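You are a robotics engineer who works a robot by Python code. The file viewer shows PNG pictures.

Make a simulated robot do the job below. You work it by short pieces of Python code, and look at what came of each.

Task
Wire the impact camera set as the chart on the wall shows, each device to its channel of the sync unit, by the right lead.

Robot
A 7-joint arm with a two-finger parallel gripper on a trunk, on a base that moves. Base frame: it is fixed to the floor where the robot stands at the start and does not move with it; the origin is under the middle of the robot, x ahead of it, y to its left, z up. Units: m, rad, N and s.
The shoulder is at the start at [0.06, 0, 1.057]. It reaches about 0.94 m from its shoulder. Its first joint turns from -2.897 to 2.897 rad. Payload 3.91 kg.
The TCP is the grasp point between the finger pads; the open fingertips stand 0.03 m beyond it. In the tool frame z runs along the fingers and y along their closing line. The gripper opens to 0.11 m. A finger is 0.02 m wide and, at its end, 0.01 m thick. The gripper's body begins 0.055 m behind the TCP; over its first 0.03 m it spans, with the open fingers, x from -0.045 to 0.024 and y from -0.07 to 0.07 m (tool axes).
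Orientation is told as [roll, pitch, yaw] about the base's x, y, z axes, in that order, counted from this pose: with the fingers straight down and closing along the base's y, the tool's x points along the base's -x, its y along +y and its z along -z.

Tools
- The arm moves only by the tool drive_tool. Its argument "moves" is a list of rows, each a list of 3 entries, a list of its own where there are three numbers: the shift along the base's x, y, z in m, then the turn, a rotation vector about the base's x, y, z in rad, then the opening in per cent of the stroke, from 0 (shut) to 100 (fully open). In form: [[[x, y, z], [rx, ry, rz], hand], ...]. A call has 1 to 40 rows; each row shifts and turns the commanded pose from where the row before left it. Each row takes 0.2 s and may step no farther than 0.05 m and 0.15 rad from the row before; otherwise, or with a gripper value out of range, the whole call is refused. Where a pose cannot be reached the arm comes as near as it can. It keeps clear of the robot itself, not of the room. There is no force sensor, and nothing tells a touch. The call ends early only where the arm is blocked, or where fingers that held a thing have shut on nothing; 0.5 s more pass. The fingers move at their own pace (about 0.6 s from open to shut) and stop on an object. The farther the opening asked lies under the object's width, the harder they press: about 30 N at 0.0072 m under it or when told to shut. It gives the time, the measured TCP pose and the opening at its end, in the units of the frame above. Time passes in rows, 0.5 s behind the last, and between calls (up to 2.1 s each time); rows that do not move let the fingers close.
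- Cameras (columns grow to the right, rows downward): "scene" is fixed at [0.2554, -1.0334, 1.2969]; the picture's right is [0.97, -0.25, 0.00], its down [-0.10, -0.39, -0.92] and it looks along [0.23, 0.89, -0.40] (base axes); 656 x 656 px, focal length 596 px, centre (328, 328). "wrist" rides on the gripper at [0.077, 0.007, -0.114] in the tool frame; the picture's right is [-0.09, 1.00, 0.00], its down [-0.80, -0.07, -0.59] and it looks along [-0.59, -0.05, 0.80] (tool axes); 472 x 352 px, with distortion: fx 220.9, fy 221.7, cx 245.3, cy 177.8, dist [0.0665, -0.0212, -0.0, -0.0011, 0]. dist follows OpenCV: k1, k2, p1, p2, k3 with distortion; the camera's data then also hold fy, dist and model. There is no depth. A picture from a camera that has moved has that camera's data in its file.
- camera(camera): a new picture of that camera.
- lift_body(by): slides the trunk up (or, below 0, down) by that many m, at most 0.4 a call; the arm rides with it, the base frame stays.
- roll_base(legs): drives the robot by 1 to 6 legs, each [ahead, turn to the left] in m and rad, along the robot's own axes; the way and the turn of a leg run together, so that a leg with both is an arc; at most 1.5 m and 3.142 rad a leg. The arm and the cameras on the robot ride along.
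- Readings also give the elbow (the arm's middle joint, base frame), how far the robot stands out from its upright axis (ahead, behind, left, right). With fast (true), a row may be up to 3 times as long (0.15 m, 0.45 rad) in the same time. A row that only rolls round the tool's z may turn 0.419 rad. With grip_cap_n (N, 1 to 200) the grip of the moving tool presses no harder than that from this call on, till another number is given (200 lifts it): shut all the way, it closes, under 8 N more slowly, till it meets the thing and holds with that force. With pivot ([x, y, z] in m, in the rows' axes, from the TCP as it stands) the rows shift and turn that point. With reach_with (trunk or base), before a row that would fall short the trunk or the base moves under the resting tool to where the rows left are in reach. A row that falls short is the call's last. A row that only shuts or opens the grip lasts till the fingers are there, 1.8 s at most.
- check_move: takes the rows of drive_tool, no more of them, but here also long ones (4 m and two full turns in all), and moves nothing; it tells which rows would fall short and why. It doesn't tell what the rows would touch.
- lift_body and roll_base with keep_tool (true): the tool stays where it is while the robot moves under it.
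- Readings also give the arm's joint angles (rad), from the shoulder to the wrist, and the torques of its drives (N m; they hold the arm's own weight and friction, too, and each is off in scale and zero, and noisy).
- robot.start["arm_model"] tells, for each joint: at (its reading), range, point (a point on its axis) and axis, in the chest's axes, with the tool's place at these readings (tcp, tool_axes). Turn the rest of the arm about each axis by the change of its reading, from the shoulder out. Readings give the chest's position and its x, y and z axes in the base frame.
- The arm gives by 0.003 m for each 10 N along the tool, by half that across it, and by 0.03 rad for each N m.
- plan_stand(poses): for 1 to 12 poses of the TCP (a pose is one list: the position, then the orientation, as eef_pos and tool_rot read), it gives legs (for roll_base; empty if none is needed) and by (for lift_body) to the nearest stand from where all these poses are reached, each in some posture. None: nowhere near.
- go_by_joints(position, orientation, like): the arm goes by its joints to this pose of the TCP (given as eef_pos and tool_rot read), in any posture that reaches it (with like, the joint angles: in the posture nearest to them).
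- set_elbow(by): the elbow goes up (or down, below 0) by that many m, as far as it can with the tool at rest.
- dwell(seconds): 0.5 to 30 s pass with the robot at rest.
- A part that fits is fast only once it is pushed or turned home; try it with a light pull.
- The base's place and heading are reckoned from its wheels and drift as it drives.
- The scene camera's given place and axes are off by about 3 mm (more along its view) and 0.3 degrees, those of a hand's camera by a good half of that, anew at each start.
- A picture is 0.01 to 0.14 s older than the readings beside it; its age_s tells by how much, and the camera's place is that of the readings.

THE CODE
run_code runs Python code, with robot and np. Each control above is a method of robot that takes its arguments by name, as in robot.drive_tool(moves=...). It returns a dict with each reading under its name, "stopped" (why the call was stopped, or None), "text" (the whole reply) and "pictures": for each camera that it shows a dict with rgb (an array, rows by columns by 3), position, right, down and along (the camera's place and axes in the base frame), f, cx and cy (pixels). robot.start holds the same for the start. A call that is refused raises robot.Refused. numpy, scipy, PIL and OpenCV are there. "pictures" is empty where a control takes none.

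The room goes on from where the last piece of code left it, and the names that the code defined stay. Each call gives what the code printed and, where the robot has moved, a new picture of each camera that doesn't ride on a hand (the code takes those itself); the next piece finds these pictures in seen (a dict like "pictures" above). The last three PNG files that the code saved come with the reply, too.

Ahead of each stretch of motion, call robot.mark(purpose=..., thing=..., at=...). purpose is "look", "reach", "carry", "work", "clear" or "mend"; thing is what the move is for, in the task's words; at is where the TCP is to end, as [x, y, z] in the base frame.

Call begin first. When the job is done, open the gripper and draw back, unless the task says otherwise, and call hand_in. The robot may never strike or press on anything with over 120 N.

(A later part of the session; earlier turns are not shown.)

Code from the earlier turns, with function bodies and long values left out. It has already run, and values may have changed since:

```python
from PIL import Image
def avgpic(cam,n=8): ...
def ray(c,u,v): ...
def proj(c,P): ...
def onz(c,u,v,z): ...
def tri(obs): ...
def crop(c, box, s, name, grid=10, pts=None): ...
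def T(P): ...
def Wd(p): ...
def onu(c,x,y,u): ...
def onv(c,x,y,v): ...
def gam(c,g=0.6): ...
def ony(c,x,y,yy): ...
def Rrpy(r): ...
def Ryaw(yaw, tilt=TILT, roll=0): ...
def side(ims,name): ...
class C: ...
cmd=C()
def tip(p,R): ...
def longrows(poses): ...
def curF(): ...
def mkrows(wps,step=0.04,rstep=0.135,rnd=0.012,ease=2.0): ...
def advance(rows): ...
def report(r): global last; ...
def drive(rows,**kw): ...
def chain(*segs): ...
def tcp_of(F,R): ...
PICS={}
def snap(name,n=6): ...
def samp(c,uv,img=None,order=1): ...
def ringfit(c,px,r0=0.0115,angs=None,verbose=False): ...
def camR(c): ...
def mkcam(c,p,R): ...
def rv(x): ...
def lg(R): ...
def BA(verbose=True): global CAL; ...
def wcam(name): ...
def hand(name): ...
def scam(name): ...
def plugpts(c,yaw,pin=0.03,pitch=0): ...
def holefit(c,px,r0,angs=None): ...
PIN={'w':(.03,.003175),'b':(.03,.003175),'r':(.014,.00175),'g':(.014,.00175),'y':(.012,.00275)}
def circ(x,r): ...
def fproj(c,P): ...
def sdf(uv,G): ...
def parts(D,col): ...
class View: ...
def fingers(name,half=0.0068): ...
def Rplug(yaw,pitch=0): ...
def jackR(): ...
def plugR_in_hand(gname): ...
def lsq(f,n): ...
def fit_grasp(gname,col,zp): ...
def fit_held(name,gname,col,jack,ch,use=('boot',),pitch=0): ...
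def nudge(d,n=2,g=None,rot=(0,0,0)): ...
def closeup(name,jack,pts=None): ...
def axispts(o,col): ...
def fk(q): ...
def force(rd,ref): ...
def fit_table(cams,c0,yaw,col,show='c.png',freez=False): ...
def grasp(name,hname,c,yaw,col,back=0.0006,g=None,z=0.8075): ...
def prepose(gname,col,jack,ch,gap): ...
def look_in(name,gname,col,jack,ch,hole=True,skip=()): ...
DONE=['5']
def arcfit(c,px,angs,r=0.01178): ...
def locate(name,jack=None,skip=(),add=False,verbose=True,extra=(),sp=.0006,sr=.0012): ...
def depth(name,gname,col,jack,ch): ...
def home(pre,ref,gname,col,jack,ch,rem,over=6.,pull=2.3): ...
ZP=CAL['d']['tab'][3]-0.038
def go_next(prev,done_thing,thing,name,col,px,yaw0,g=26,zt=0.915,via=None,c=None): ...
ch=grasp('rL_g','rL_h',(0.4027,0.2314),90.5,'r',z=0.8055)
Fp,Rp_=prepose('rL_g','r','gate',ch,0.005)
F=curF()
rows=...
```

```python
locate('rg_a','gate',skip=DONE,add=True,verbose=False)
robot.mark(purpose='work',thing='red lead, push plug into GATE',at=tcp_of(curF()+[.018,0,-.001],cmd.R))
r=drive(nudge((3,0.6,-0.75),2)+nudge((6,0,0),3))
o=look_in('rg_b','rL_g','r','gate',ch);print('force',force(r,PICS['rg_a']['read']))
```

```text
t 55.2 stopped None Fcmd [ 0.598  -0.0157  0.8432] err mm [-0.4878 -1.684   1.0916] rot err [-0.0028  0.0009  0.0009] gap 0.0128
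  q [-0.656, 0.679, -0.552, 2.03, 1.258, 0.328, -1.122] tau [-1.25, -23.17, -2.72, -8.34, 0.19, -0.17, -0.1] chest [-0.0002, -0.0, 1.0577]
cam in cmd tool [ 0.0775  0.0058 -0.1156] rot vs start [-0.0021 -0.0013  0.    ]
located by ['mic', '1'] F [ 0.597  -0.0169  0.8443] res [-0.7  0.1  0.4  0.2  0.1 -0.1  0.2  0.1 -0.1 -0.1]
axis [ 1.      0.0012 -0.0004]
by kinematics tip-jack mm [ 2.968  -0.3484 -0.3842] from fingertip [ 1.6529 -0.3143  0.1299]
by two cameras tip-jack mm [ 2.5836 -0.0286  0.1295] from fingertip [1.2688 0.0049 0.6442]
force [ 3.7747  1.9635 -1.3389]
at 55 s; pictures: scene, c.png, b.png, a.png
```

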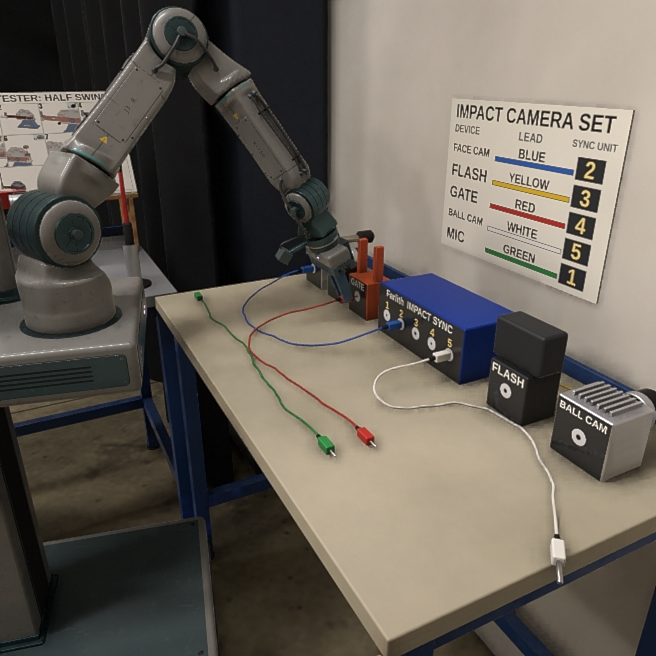

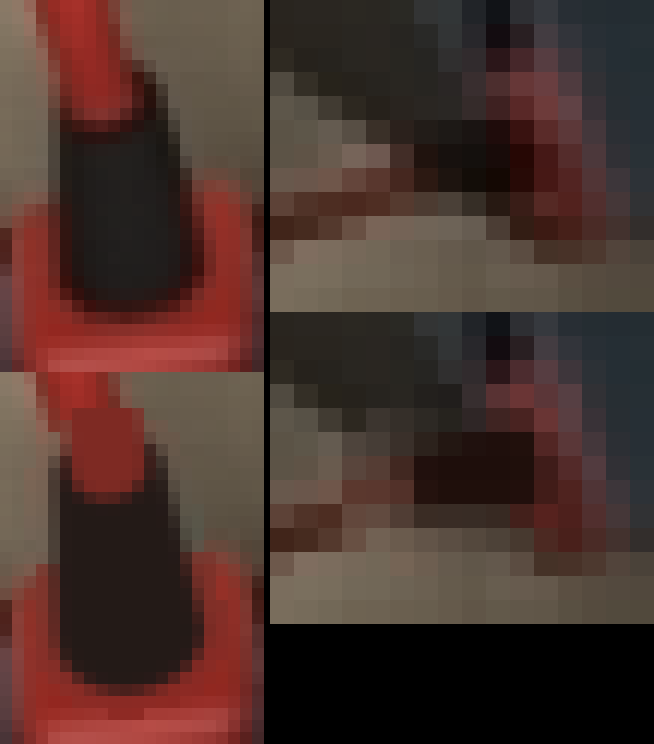

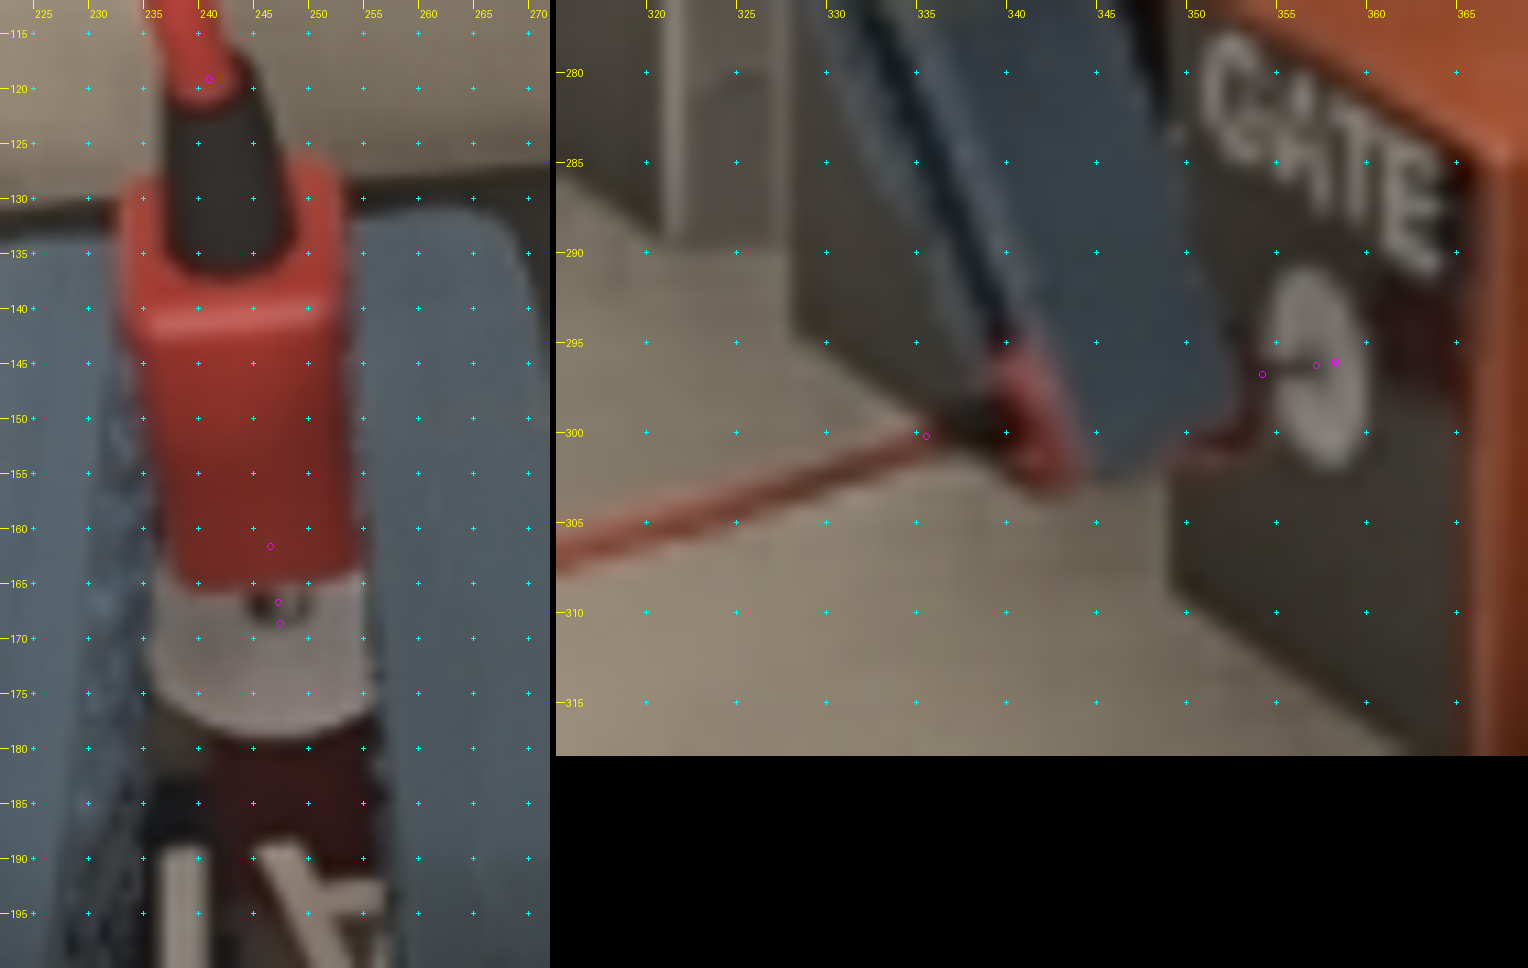

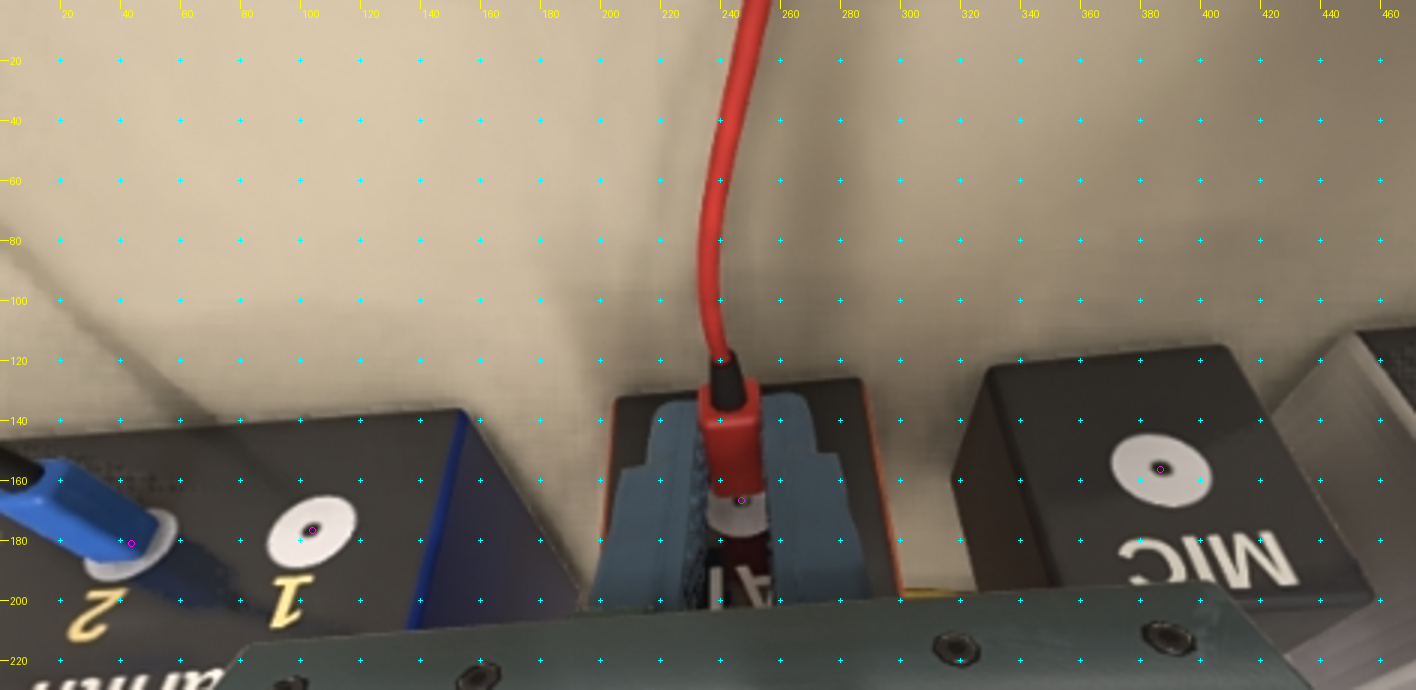

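```python
wc=wcam('rg_b');print('yellow',T(onz(wc,302,198,.802)),T(onz(wc,324,198,.802)))
home('rg','rg_a','rL_g','r','gate',ch,10.2,over=5.2,pull=1.8)
```

```text
yellow [0.7798 0.0559 0.802 ] [0.7846 0.0891 0.802 ]
t 56.3 stopped None Fcmd [ 0.6134 -0.0157  0.8432] err mm [-7.2706 -0.3441  1.9802] rot err [-0.0018  0.0109  0.0003] gap 0.0128
  q [-0.672, 0.71, -0.585, 1.983, 1.204, 0.37, -1.052] tau [-1.07, -25.59, -4.13, -16.69, 0.77, -1.39, -0.09] chest [-0.0023, -0.0002, 1.0572]
cam in cmd tool [ 0.0815  0.0057 -0.1199] rot vs start [-0.0019  0.0077  0.0003]
located by ['mic', '1'] F [ 0.6072 -0.0167  0.8446] res [ 1.7 -0.1 -0.9 -0.  -0.  -0.  -0.3  0.   0.2 -0. ]
  force [17.7979  2.1467 -0.8653]
  body front - jack mm [-0.8219 -0.1631 -0.2465]
  lag 6.160918591766151
t 57.0 stopped None Fcmd [ 0.6054 -0.0157  0.8432] err mm [ 0.7873 -0.3433  1.7369] rot err [-0.0037 -0.0031  0.0006] gap 0.0128
  q [-0.658, 0.696, -0.562, 1.998, 1.232, 0.344, -1.087] tau [-0.07, -22.99, -2.88, -5.85, 0.01, 0.01, -0.03] chest [0.0005, -0.0005, 1.0571]
cam in cmd tool [ 0.0756  0.0053 -0.1158] rot vs start [-0.0032 -0.0035  0.0003]
located by ['mic', '1'] F [ 0.6072 -0.0167  0.8443] res [ 1.2  0.2 -1.1 -0.1 -0.   0.1 -0.2 -0.1  0.2  0. ]
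  force [-1.5411  0.7433  0.2766]
  body front - jack mm [-0.8304 -0.1714 -0.2988]
at 57 s; pictures: scene, a.png
```

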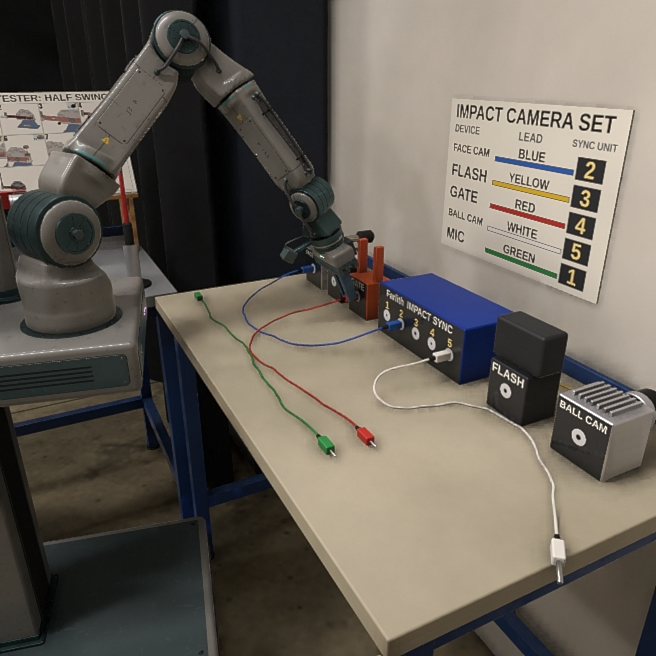

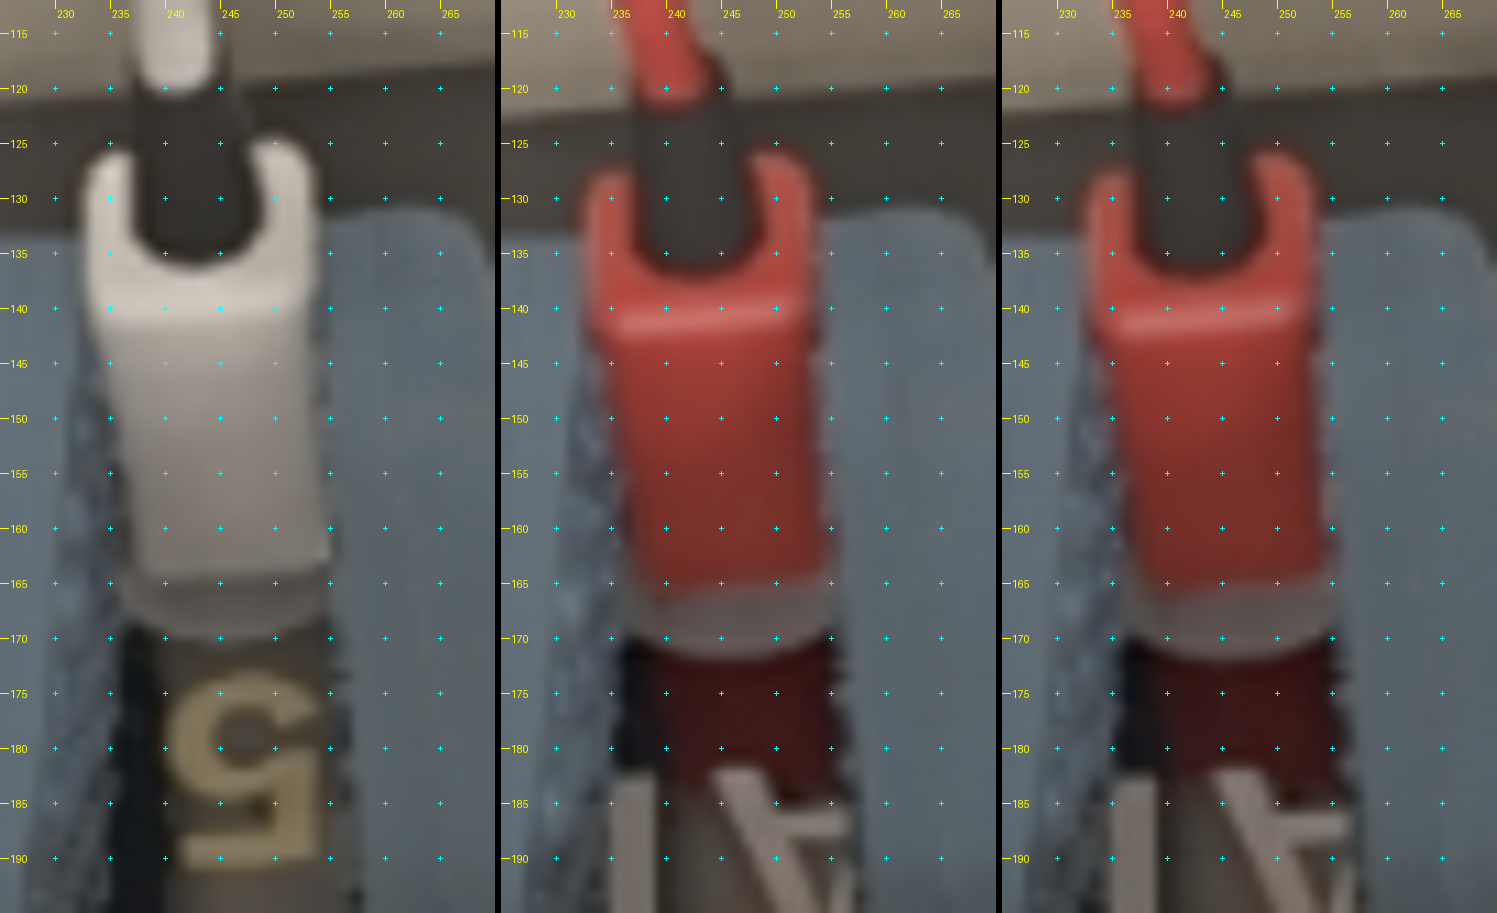

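```python
DONE.append('gate');BA(False);UF=CAL['d']['tab'][1];ZP=CAL['d']['tab'][3]-0.038;print(CAL['d']['tab'],CAL['d']['jv'])
cb,yb=go_next('rg_f','red lead in GATE','red lead, free plug','rR_h','r',(365.7,436.5),-90)
```

```text
[-0.0021  0.6238  0.8013  0.8448] [ 0.2035  0.0932 -0.0167 -0.1368 -0.1868 -0.2368 -0.2868 -0.3368 -0.4766 -0.6165]
plug r [ 0.4013 -0.4372  0.8068] -90.54
t 57.6 stopped None Fcmd [ 0.6054 -0.0157  0.8432] err mm [ 0.4933 -1.1998  0.8369] rot err [-0.0037 -0.0031  0.0006] gap 0.0289
  q [-0.66, 0.693, -0.56, 2.002, 1.232, 0.34, -1.087] tau [0.73, -23.17, -3.47, -6.71, 0.11, -0.16, -0.06] chest [0.0003, -0.0006, 1.0571]
17 every row is in reach
t 61.4 stopped None Fcmd [ 0.4013 -0.4372  0.85  ] err mm [-0.3947 -1.9115  2.829 ] rot err [0.005  0.0009 0.003 ] gap 0.0289
  q [-0.223, 1.009, -1.103, 1.916, 1.15, 0.621, -0.087] tau [-0.58, -22.58, -8.12, -4.53, 0.1, -0.45, -0.09] chest [0.0002, -0.0007, 1.0571]
cam in cmd tool [ 0.0746  0.0069 -0.1168] rot vs start [0.0038 0.0023 0.0016]
located by [] F [ 0.4013 -0.4386  0.8525] res [0. 0. 0. 0. 0. 0.]
plug r [ 0.4011 -0.4383  0.8068] -90.64
plug r [ 0.401  -0.438   0.8072] -90.68
at 61 s; pictures: scene, c.png, a.png
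```

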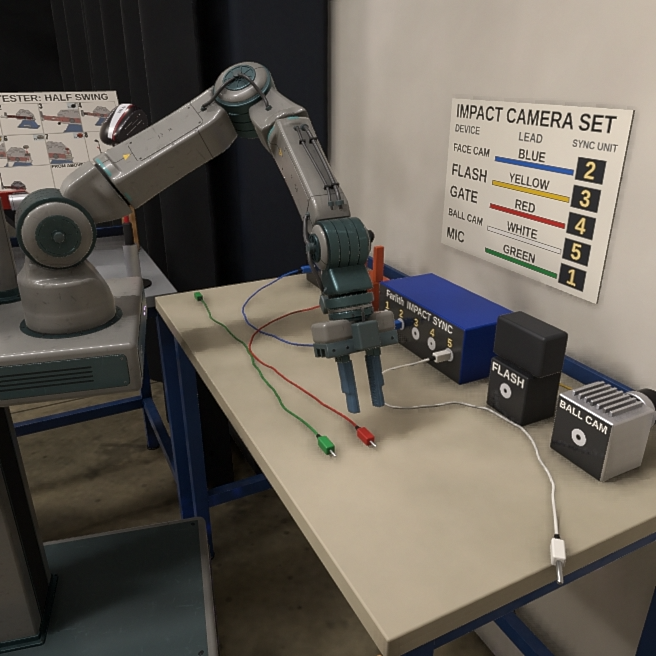

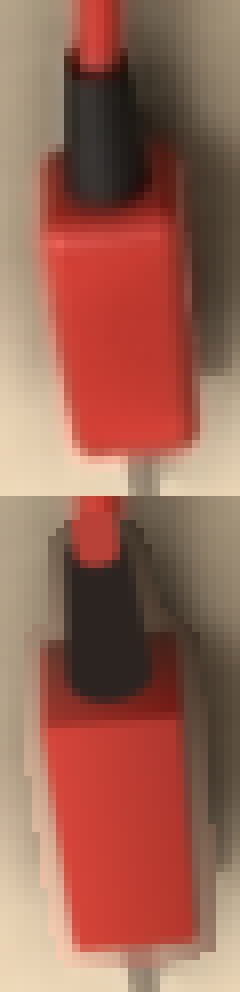

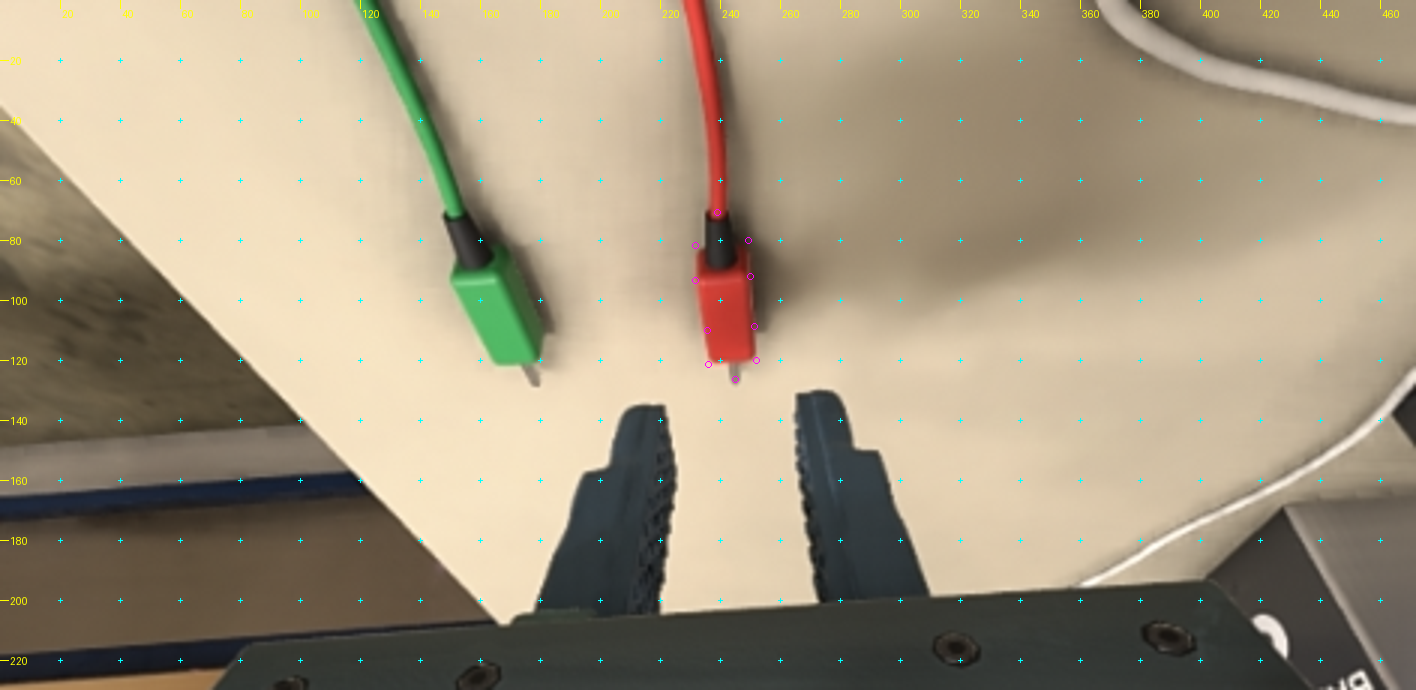

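```python
ch=grasp('rR_g','rR_h',(0.4010,-0.4382),-90.7,'r',z=0.8053)
assert 0.0122<last['finger_gap']<0.0138
Image.open('a.png').save('g.png')
Fp,Rp_=prepose('rR_g','r','4',ch,0.005);Fp+=[0,.0006,-0.0014];print(Fp)
F=curF()
rows=mkrows([(F+[0.003,0.012,0.055],Ryaw(-86),0),((0.46,-0.32,0.872),Ryaw(-40),0),((0.545,Fp[1]-.002,0.856),Ryaw(-3),0),(Fp-[.022,0,0],Rp_,0),(Fp,Rp_,0)],step=0.027,rnd=0.01)
t=robot.check_move(moves=rows)['text'];print(len(rows),t);assert 'every row' in t
robot.mark(purpose='carry',thing='red lead, plug to channel 4',at=tcp_of(Fp,Rp_))
r=drive(rows)
o=look_in('r4_a','rR_g','r','4',ch)
```

```text
t 63.3 stopped None Fcmd [ 0.401  -0.4366  0.8053] err mm [-0.2846 -0.9094  2.2181] rot err [ 0.006   0.0036 -0.0004] gap 0.0125
  q [-0.178, 1.068, -1.014, 1.913, 1.251, 0.552, -0.143] tau [0.06, -23.91, -8.1, -4.57, 0.06, -0.39, -0.02] chest [0.0001, -0.0007, 1.0572]
cam in cmd tool [ 0.0758  0.0069 -0.1165] rot vs start [ 0.0031  0.0027 -0.0035]
located by [] F [ 0.4007 -0.437   0.8071] res [0. 0. 0. 0. 0. 0.]
on table: plug from fingertip (along,side,up) mm [ 0.8518  0.1378 -0.2407]
[ 0.5893 -0.2861  0.844 ]
17 every row is in reach
t 67.2 stopped None Fcmd [ 0.5893 -0.2861  0.844 ] err mm [0.5567 0.1392 1.0621] rot err [ 0.0028 -0.0011 -0.0027] gap 0.0125
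  q [-0.101, 0.812, -0.6, 1.77, 1.196, 0.646, -1.473] tau [0.73, -25.7, -4.17, -7.85, 0.26, -0.15, -0.07] chest [0.0001, -0.0006, 1.0567]
cam in cmd tool [ 0.0748  0.0066 -0.1164] rot vs start [ 0.0033 -0.0014 -0.0052]
located by ['1', '3', 'flash'] F [ 0.5893 -0.2863  0.8454] res [-1.6 -0.9 -0.5 -0.2  0.1 -0.   0.2 -0.  -0.2 -0.3 -0.1  0. ]
axis [ 1.     -0.0032  0.0005]
by kinematics tip-jack mm [-5.0099  0.4154  0.3007] from fingertip [ 0.8518  0.1378 -0.2407]
by two cameras tip-jack mm [-5.7411  0.5331  1.2445] from fingertip [0.1206 0.2561 0.7032]
at 67 s; pictures: scene, c.png, b.png, a.png
```

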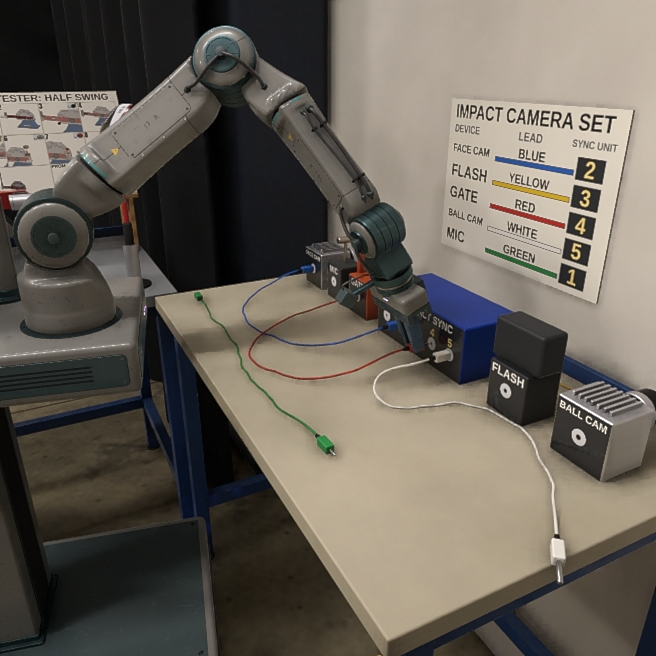

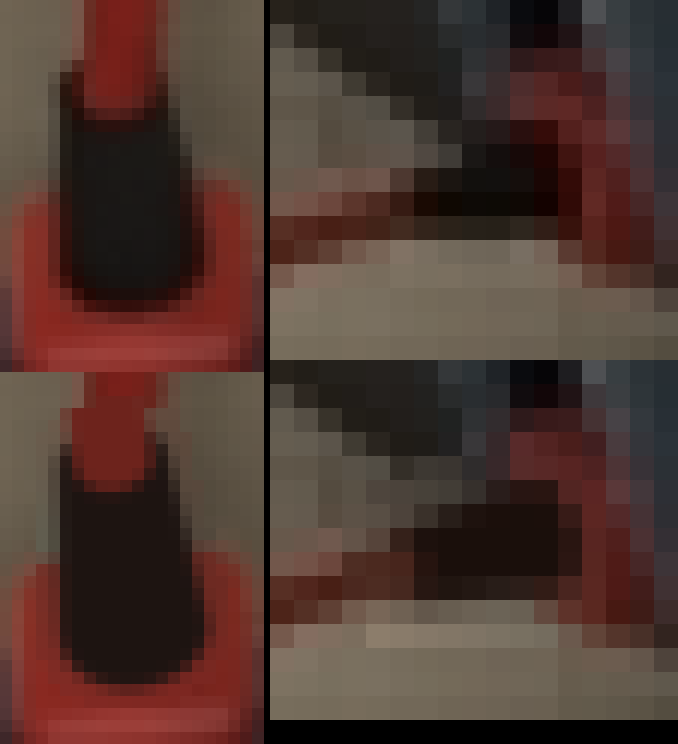

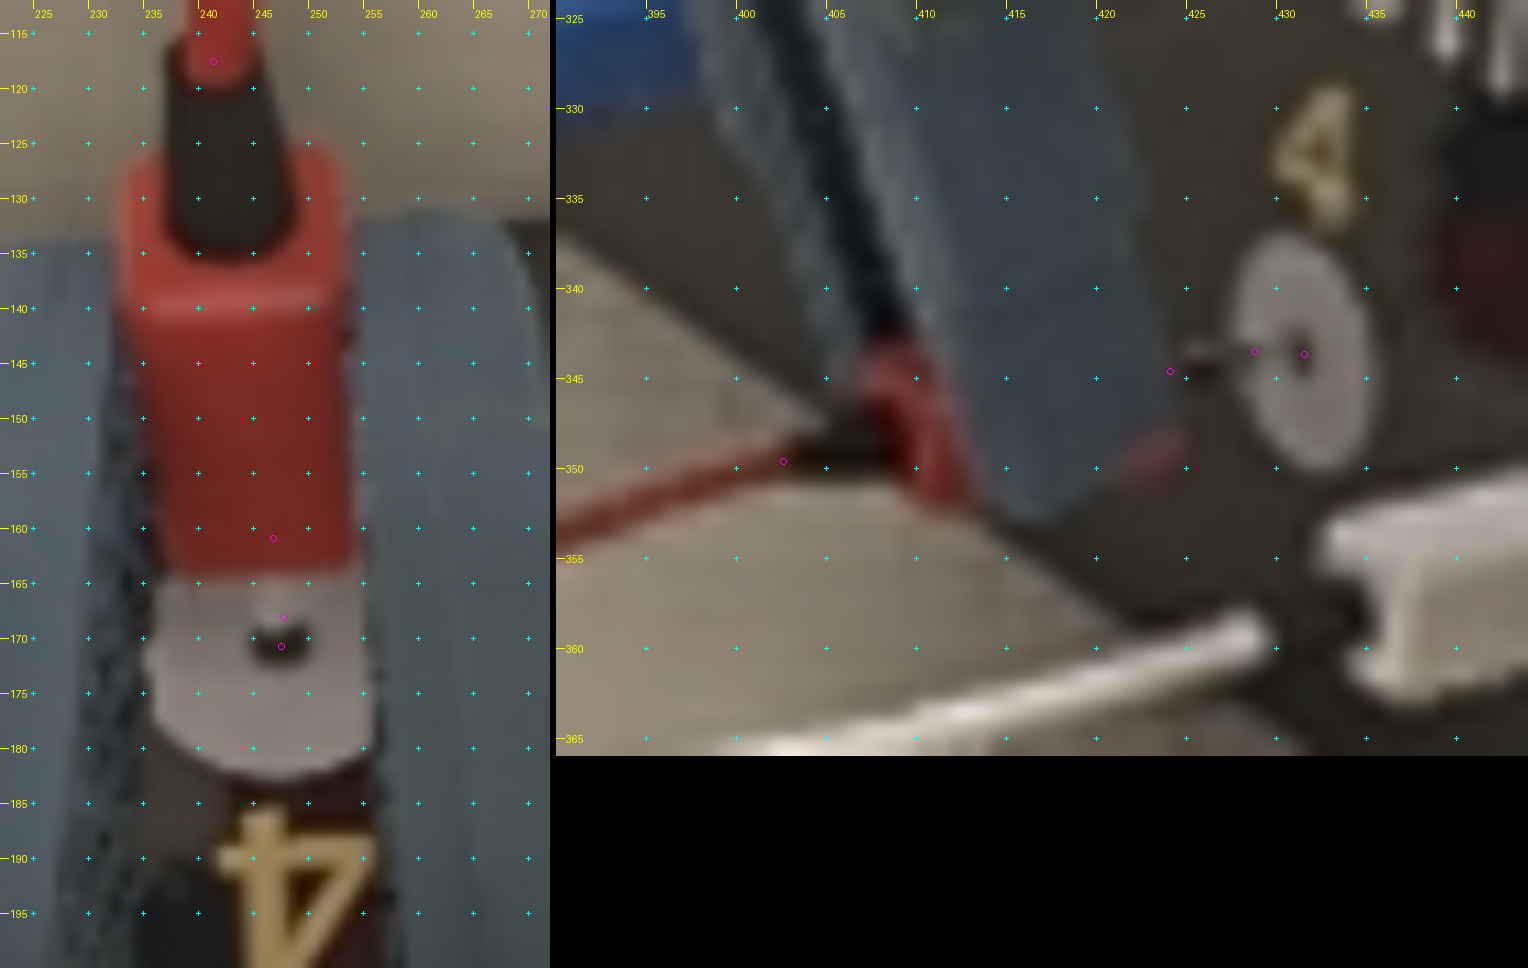

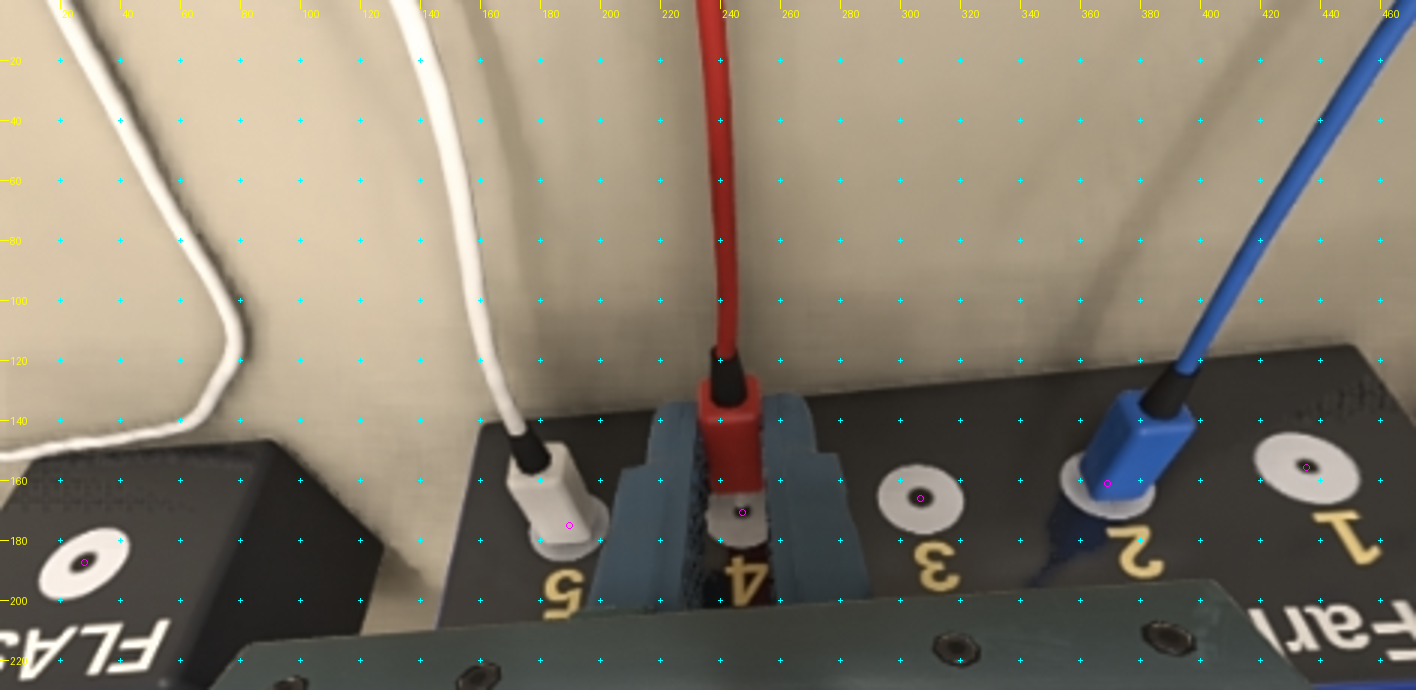

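```python
locate('r4_a','4',skip=DONE,add=True,verbose=False)
robot.mark(purpose='work',thing='red lead, push plug into channel 4',at=tcp_of(curF()+[.018,0,-.001],cmd.R))
r=drive(nudge((3,-0.25,-0.6),2)+nudge((6.5,0,0),3))
o=look_in('r4_b','rR_g','r','4',ch);f=force(r,PICS['r4_a']['read']);print('force',f)
d=(o[0][0]+o[1][0])/2
if d>2.4 and f[0]<5.5: home('r4','r4_a','rR_g','r','4',ch,13-d,over=5.2,pull=2.0)
```

```text
t 68.6 stopped None Fcmd [ 0.5988 -0.2863  0.8434] err mm [-1.8711 -0.0377  2.1851] rot err [ 0.0047  0.0058 -0.003 ] gap 0.0125
  q [-0.12, 0.838, -0.625, 1.737, 1.196, 0.67, -1.449] tau [-1.02, -27.78, -4.9, -10.08, 0.52, -0.28, 0.02] chest [0.0003, -0.0005, 1.0573]
cam in cmd tool [ 0.0762  0.0069 -0.1162] rot vs start [ 0.0042  0.005  -0.0037]
located by ['1', '3', 'flash'] F [ 0.5975 -0.2864  0.8448] res [-0.2 -0.6 -0.1  0.   0.   0.1  0.1  0.1 -0.3 -0.3  0.   0.1]
axis [ 1.     -0.0024 -0.0061]
by kinematics tip-jack mm [ 3.1903  0.3882 -0.4831] from fingertip [ 0.8518  0.1378 -0.2407]
by two cameras tip-jack mm [2.5775 0.4758 0.314 ] from fingertip [0.234  0.2276 0.5523]
force [2.2767 0.106  3.1935]
at 69 s; pictures: scene, c.png, b.png, a.png
```

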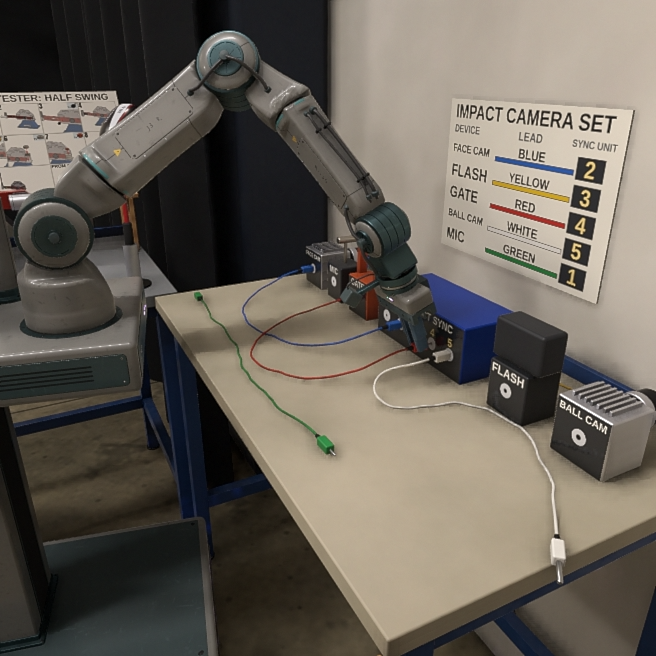

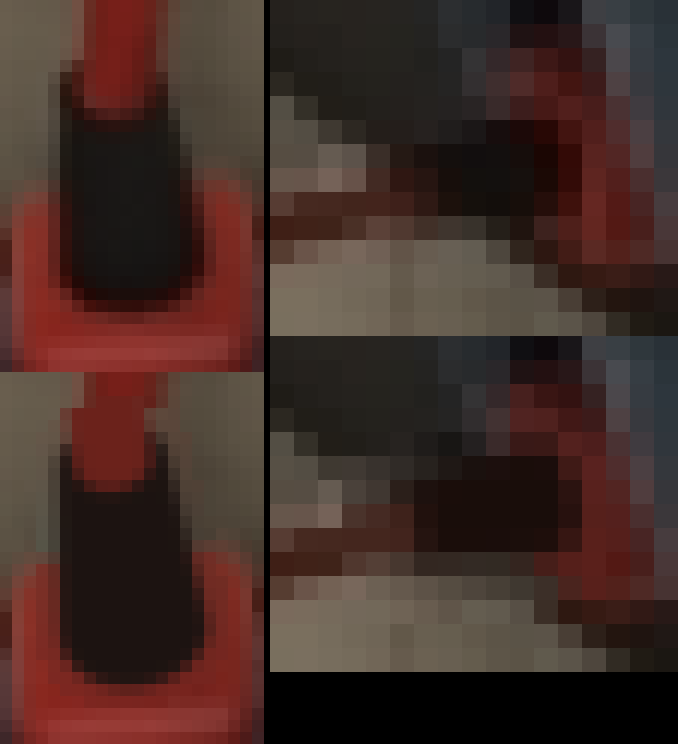

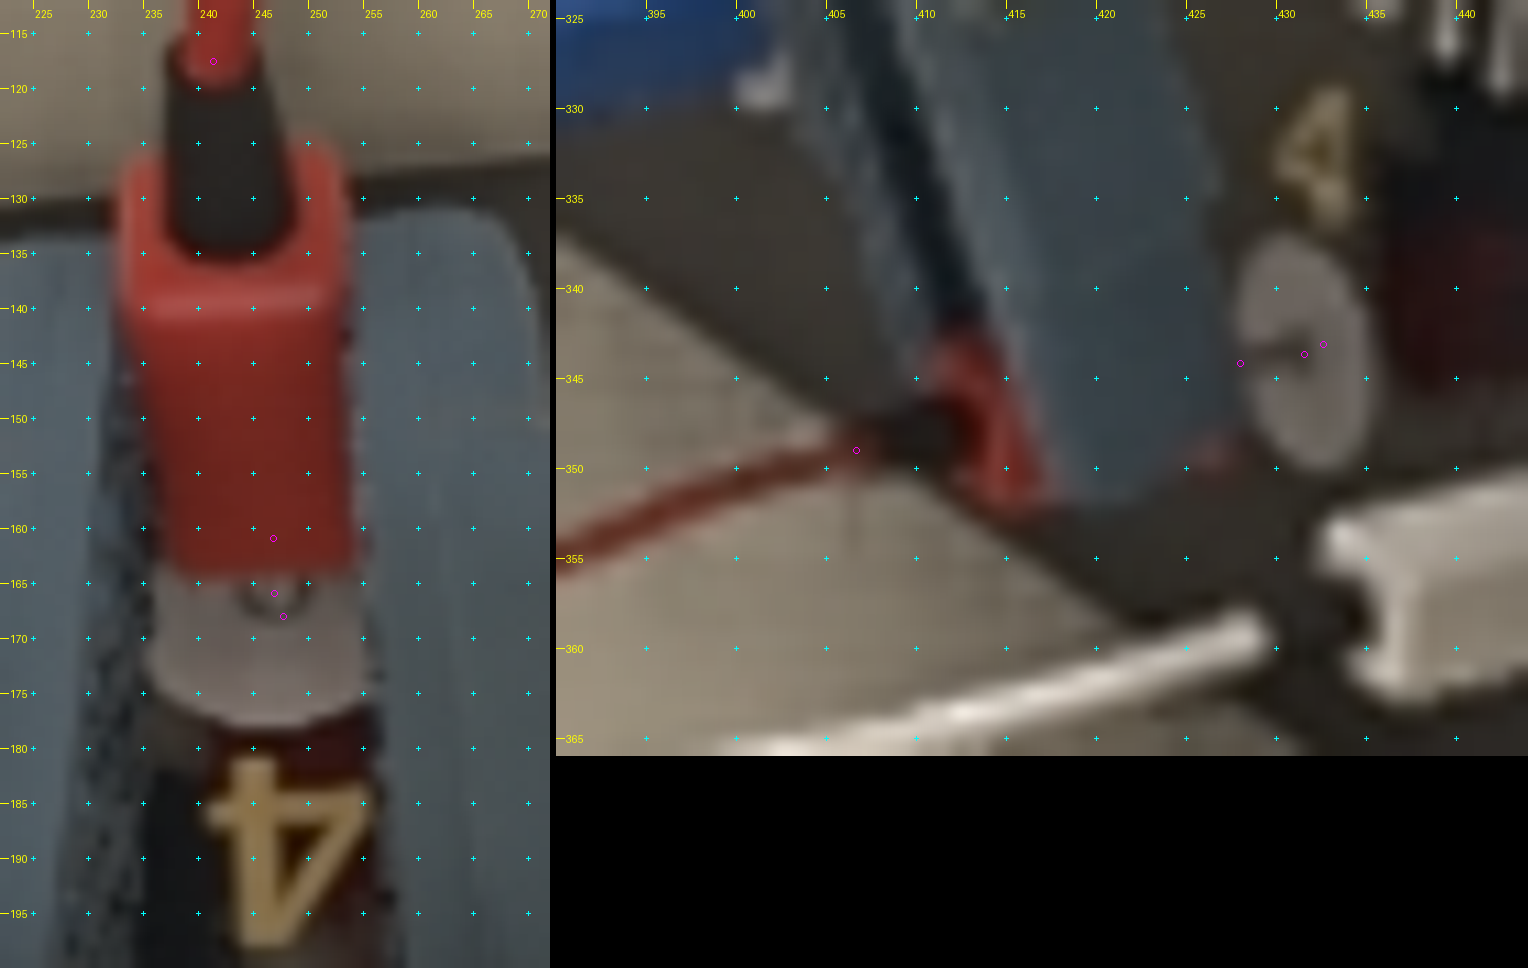

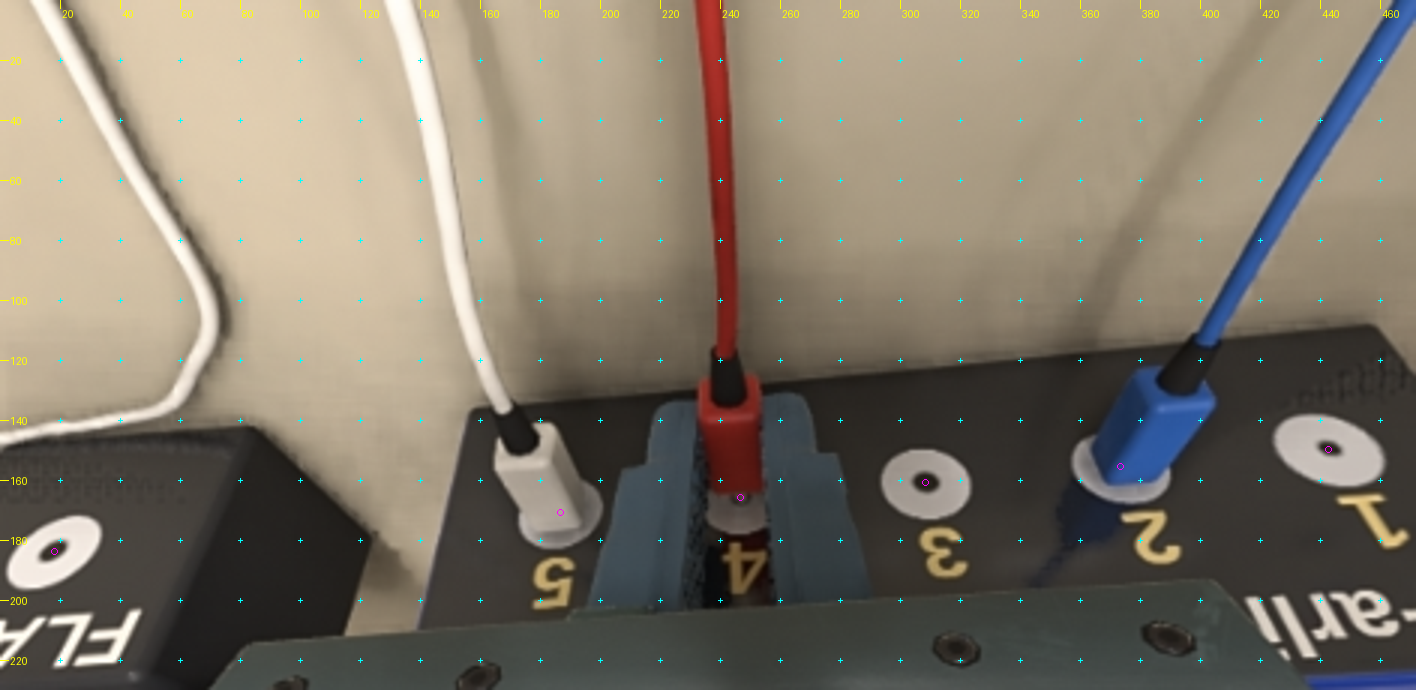

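```python
home('r4','r4_a','rR_g','r','4',ch,10.1,over=4.8,pull=2.0)
```

```text
t 69.7 stopped None Fcmd [ 0.6137 -0.2864  0.8434] err mm [-6.7331  1.0424  1.5987] rot err [0.0056 0.0138 0.0004] gap 0.0125
  q [-0.127, 0.862, -0.632, 1.689, 1.168, 0.689, -1.4] tau [-2.86, -29.48, -4.02, -14.98, 1.32, -1.02, 0.1] chest [-0.0013, 0.0005, 1.0572]
cam in cmd tool [ 0.0799  0.0072 -0.1195] rot vs start [ 0.0049  0.0138 -0.001 ]
located by ['1', '3'] F [ 0.6079 -0.2866  0.8448] res [ 1.3 -2.  -0.2 -0.1 -0.1 -0.3 -0.1  0.2 -0.3 -0. ]
  force [11.1061 -1.4955  3.0685]
  body front - jack mm [-0.4171  0.3383 -0.5386]
  lag 5.801558959343867
t 70.5 stopped None Fcmd [ 0.6059 -0.2863  0.8434] err mm [1.1107 0.9322 1.2287] rot err [0.     0.0019 0.0002] gap 0.0125
  q [-0.12, 0.85, -0.62, 1.709, 1.187, 0.67, -1.429] tau [1.8, -27.82, -5.48, -7.37, 0.13, -0.2, -0.09] chest [0.0012, -0.0006, 1.0573]
cam in cmd tool [ 0.0746  0.0067 -0.1153] rot vs start [ 0.0013  0.0002 -0.0004]
located by ['1', '3'] F [ 0.6078 -0.2866  0.8445] res [ 0.9 -1.3 -0.  -0.  -0.  -0.2 -0.   0.2 -0.2 -0. ]
  force [-3.3484 -0.1708  4.6254]
  body front - jack mm [-0.538   0.2829 -0.567 ]
at 70 s; pictures: scene, a.png
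```

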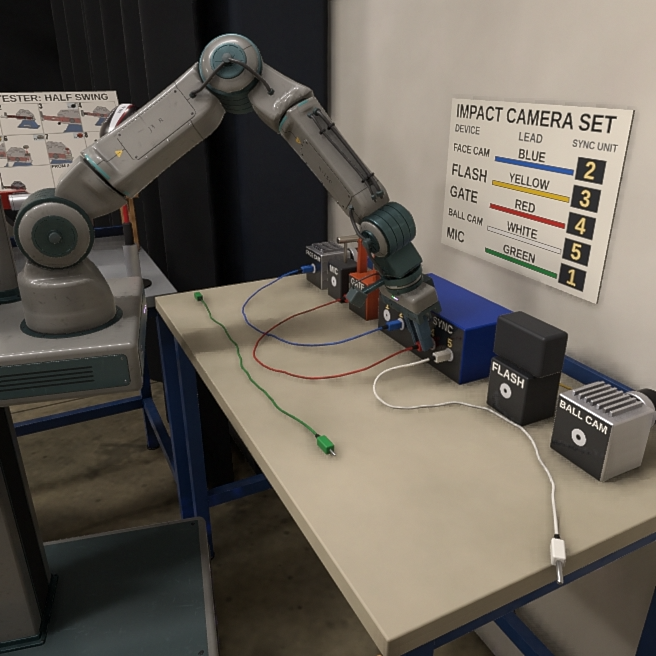

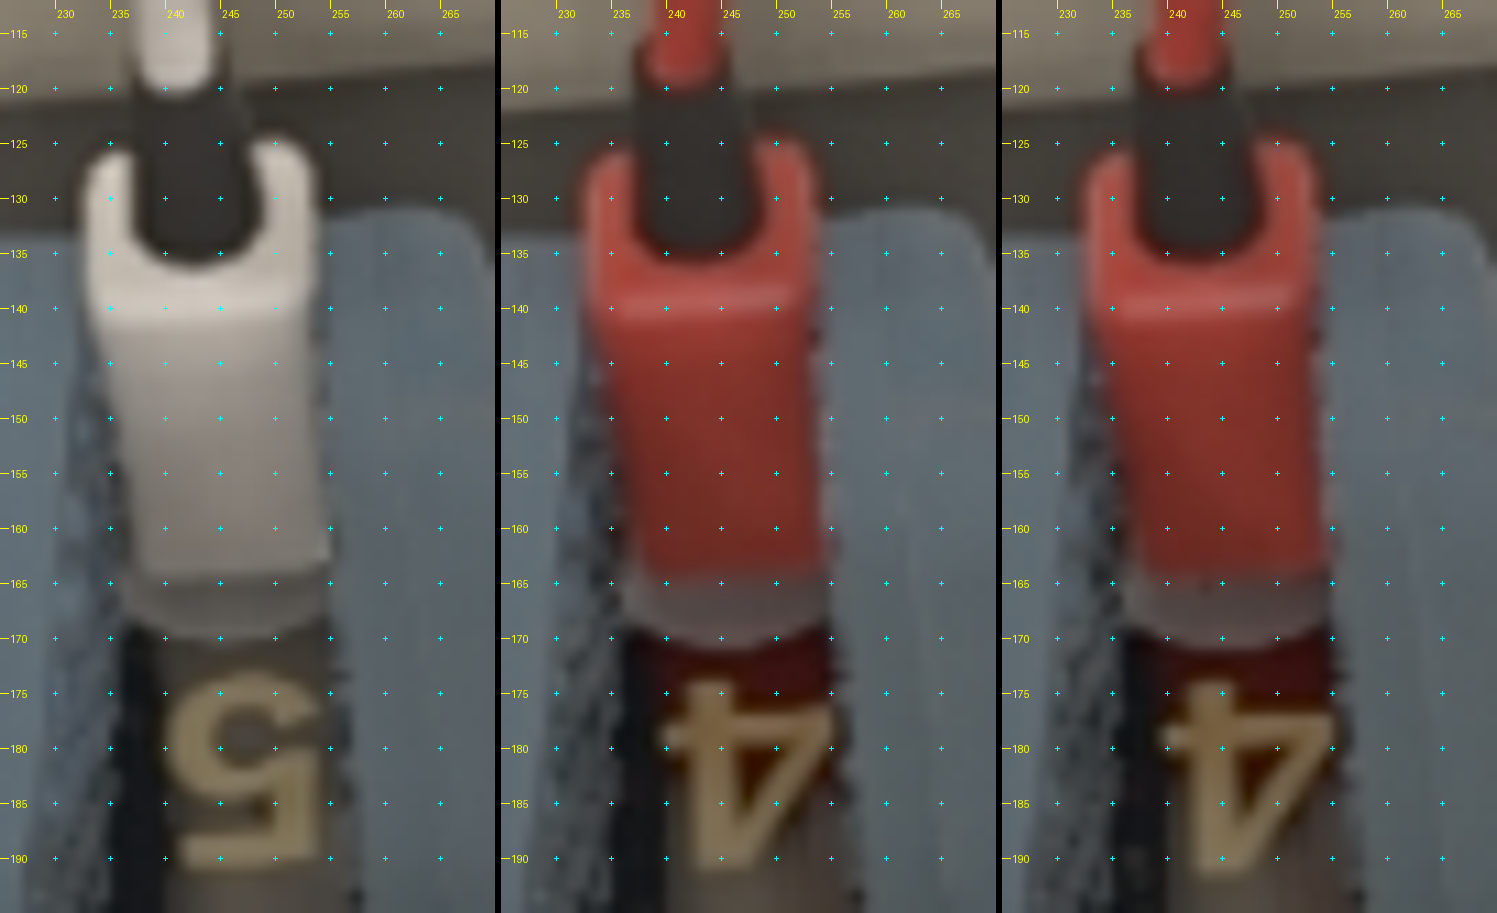

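```python
DONE.append('4')
cg,yg=fit_table([wcam('rL_h')],T(onz(wcam('rL_h'),318,99,ZP)),90,'g',None)
cb,yb=go_next('r4_f','red lead in channel 4','green lead, left plug','gL_h','g',None,yg,c=cg)
```

```text
plug g [0.343  0.2375 0.8068] 89.77
t 71.0 stopped None Fcmd [ 0.6059 -0.2863  0.8434] err mm [-0.499  -2.6239  1.4287] rot err [ 0.      0.0019 -0.0018] gap 0.0289
  q [-0.119, 0.848, -0.621, 1.71, 1.187, 0.67, -1.431] tau [0.09, -26.68, -4.3, -7.57, 0.26, -0.14, -0.05] chest [0.0001, 0.0004, 1.0573]
19 every row is in reach
t 75.3 stopped None Fcmd [0.343  0.2375 0.85  ] err mm [ 0.1281 -1.5291  0.9848] rot err [ 0.     -0.0009 -0.001 ] gap 0.0289
  q [-0.761, 0.407, -0.03, 2.429, 1.281, 0.36, -2.279] tau [0.87, -17.63, 0.54, -4.71, 0.16, 0.26, -0.09] chest [-0.0, 0.0005, 1.0571]
cam in cmd tool [ 0.0774  0.0079 -0.1169] rot vs start [ 0.0013 -0.0001 -0.0044]
located by [] F [0.3426 0.2362 0.8514] res [0. 0. 0. 0. 0. 0.]
plug g [0.3422 0.2382 0.8068] 90.47
plug g [0.3422 0.2378 0.8073] 90.52
at 75 s; pictures: scene, c.png, a.png
```

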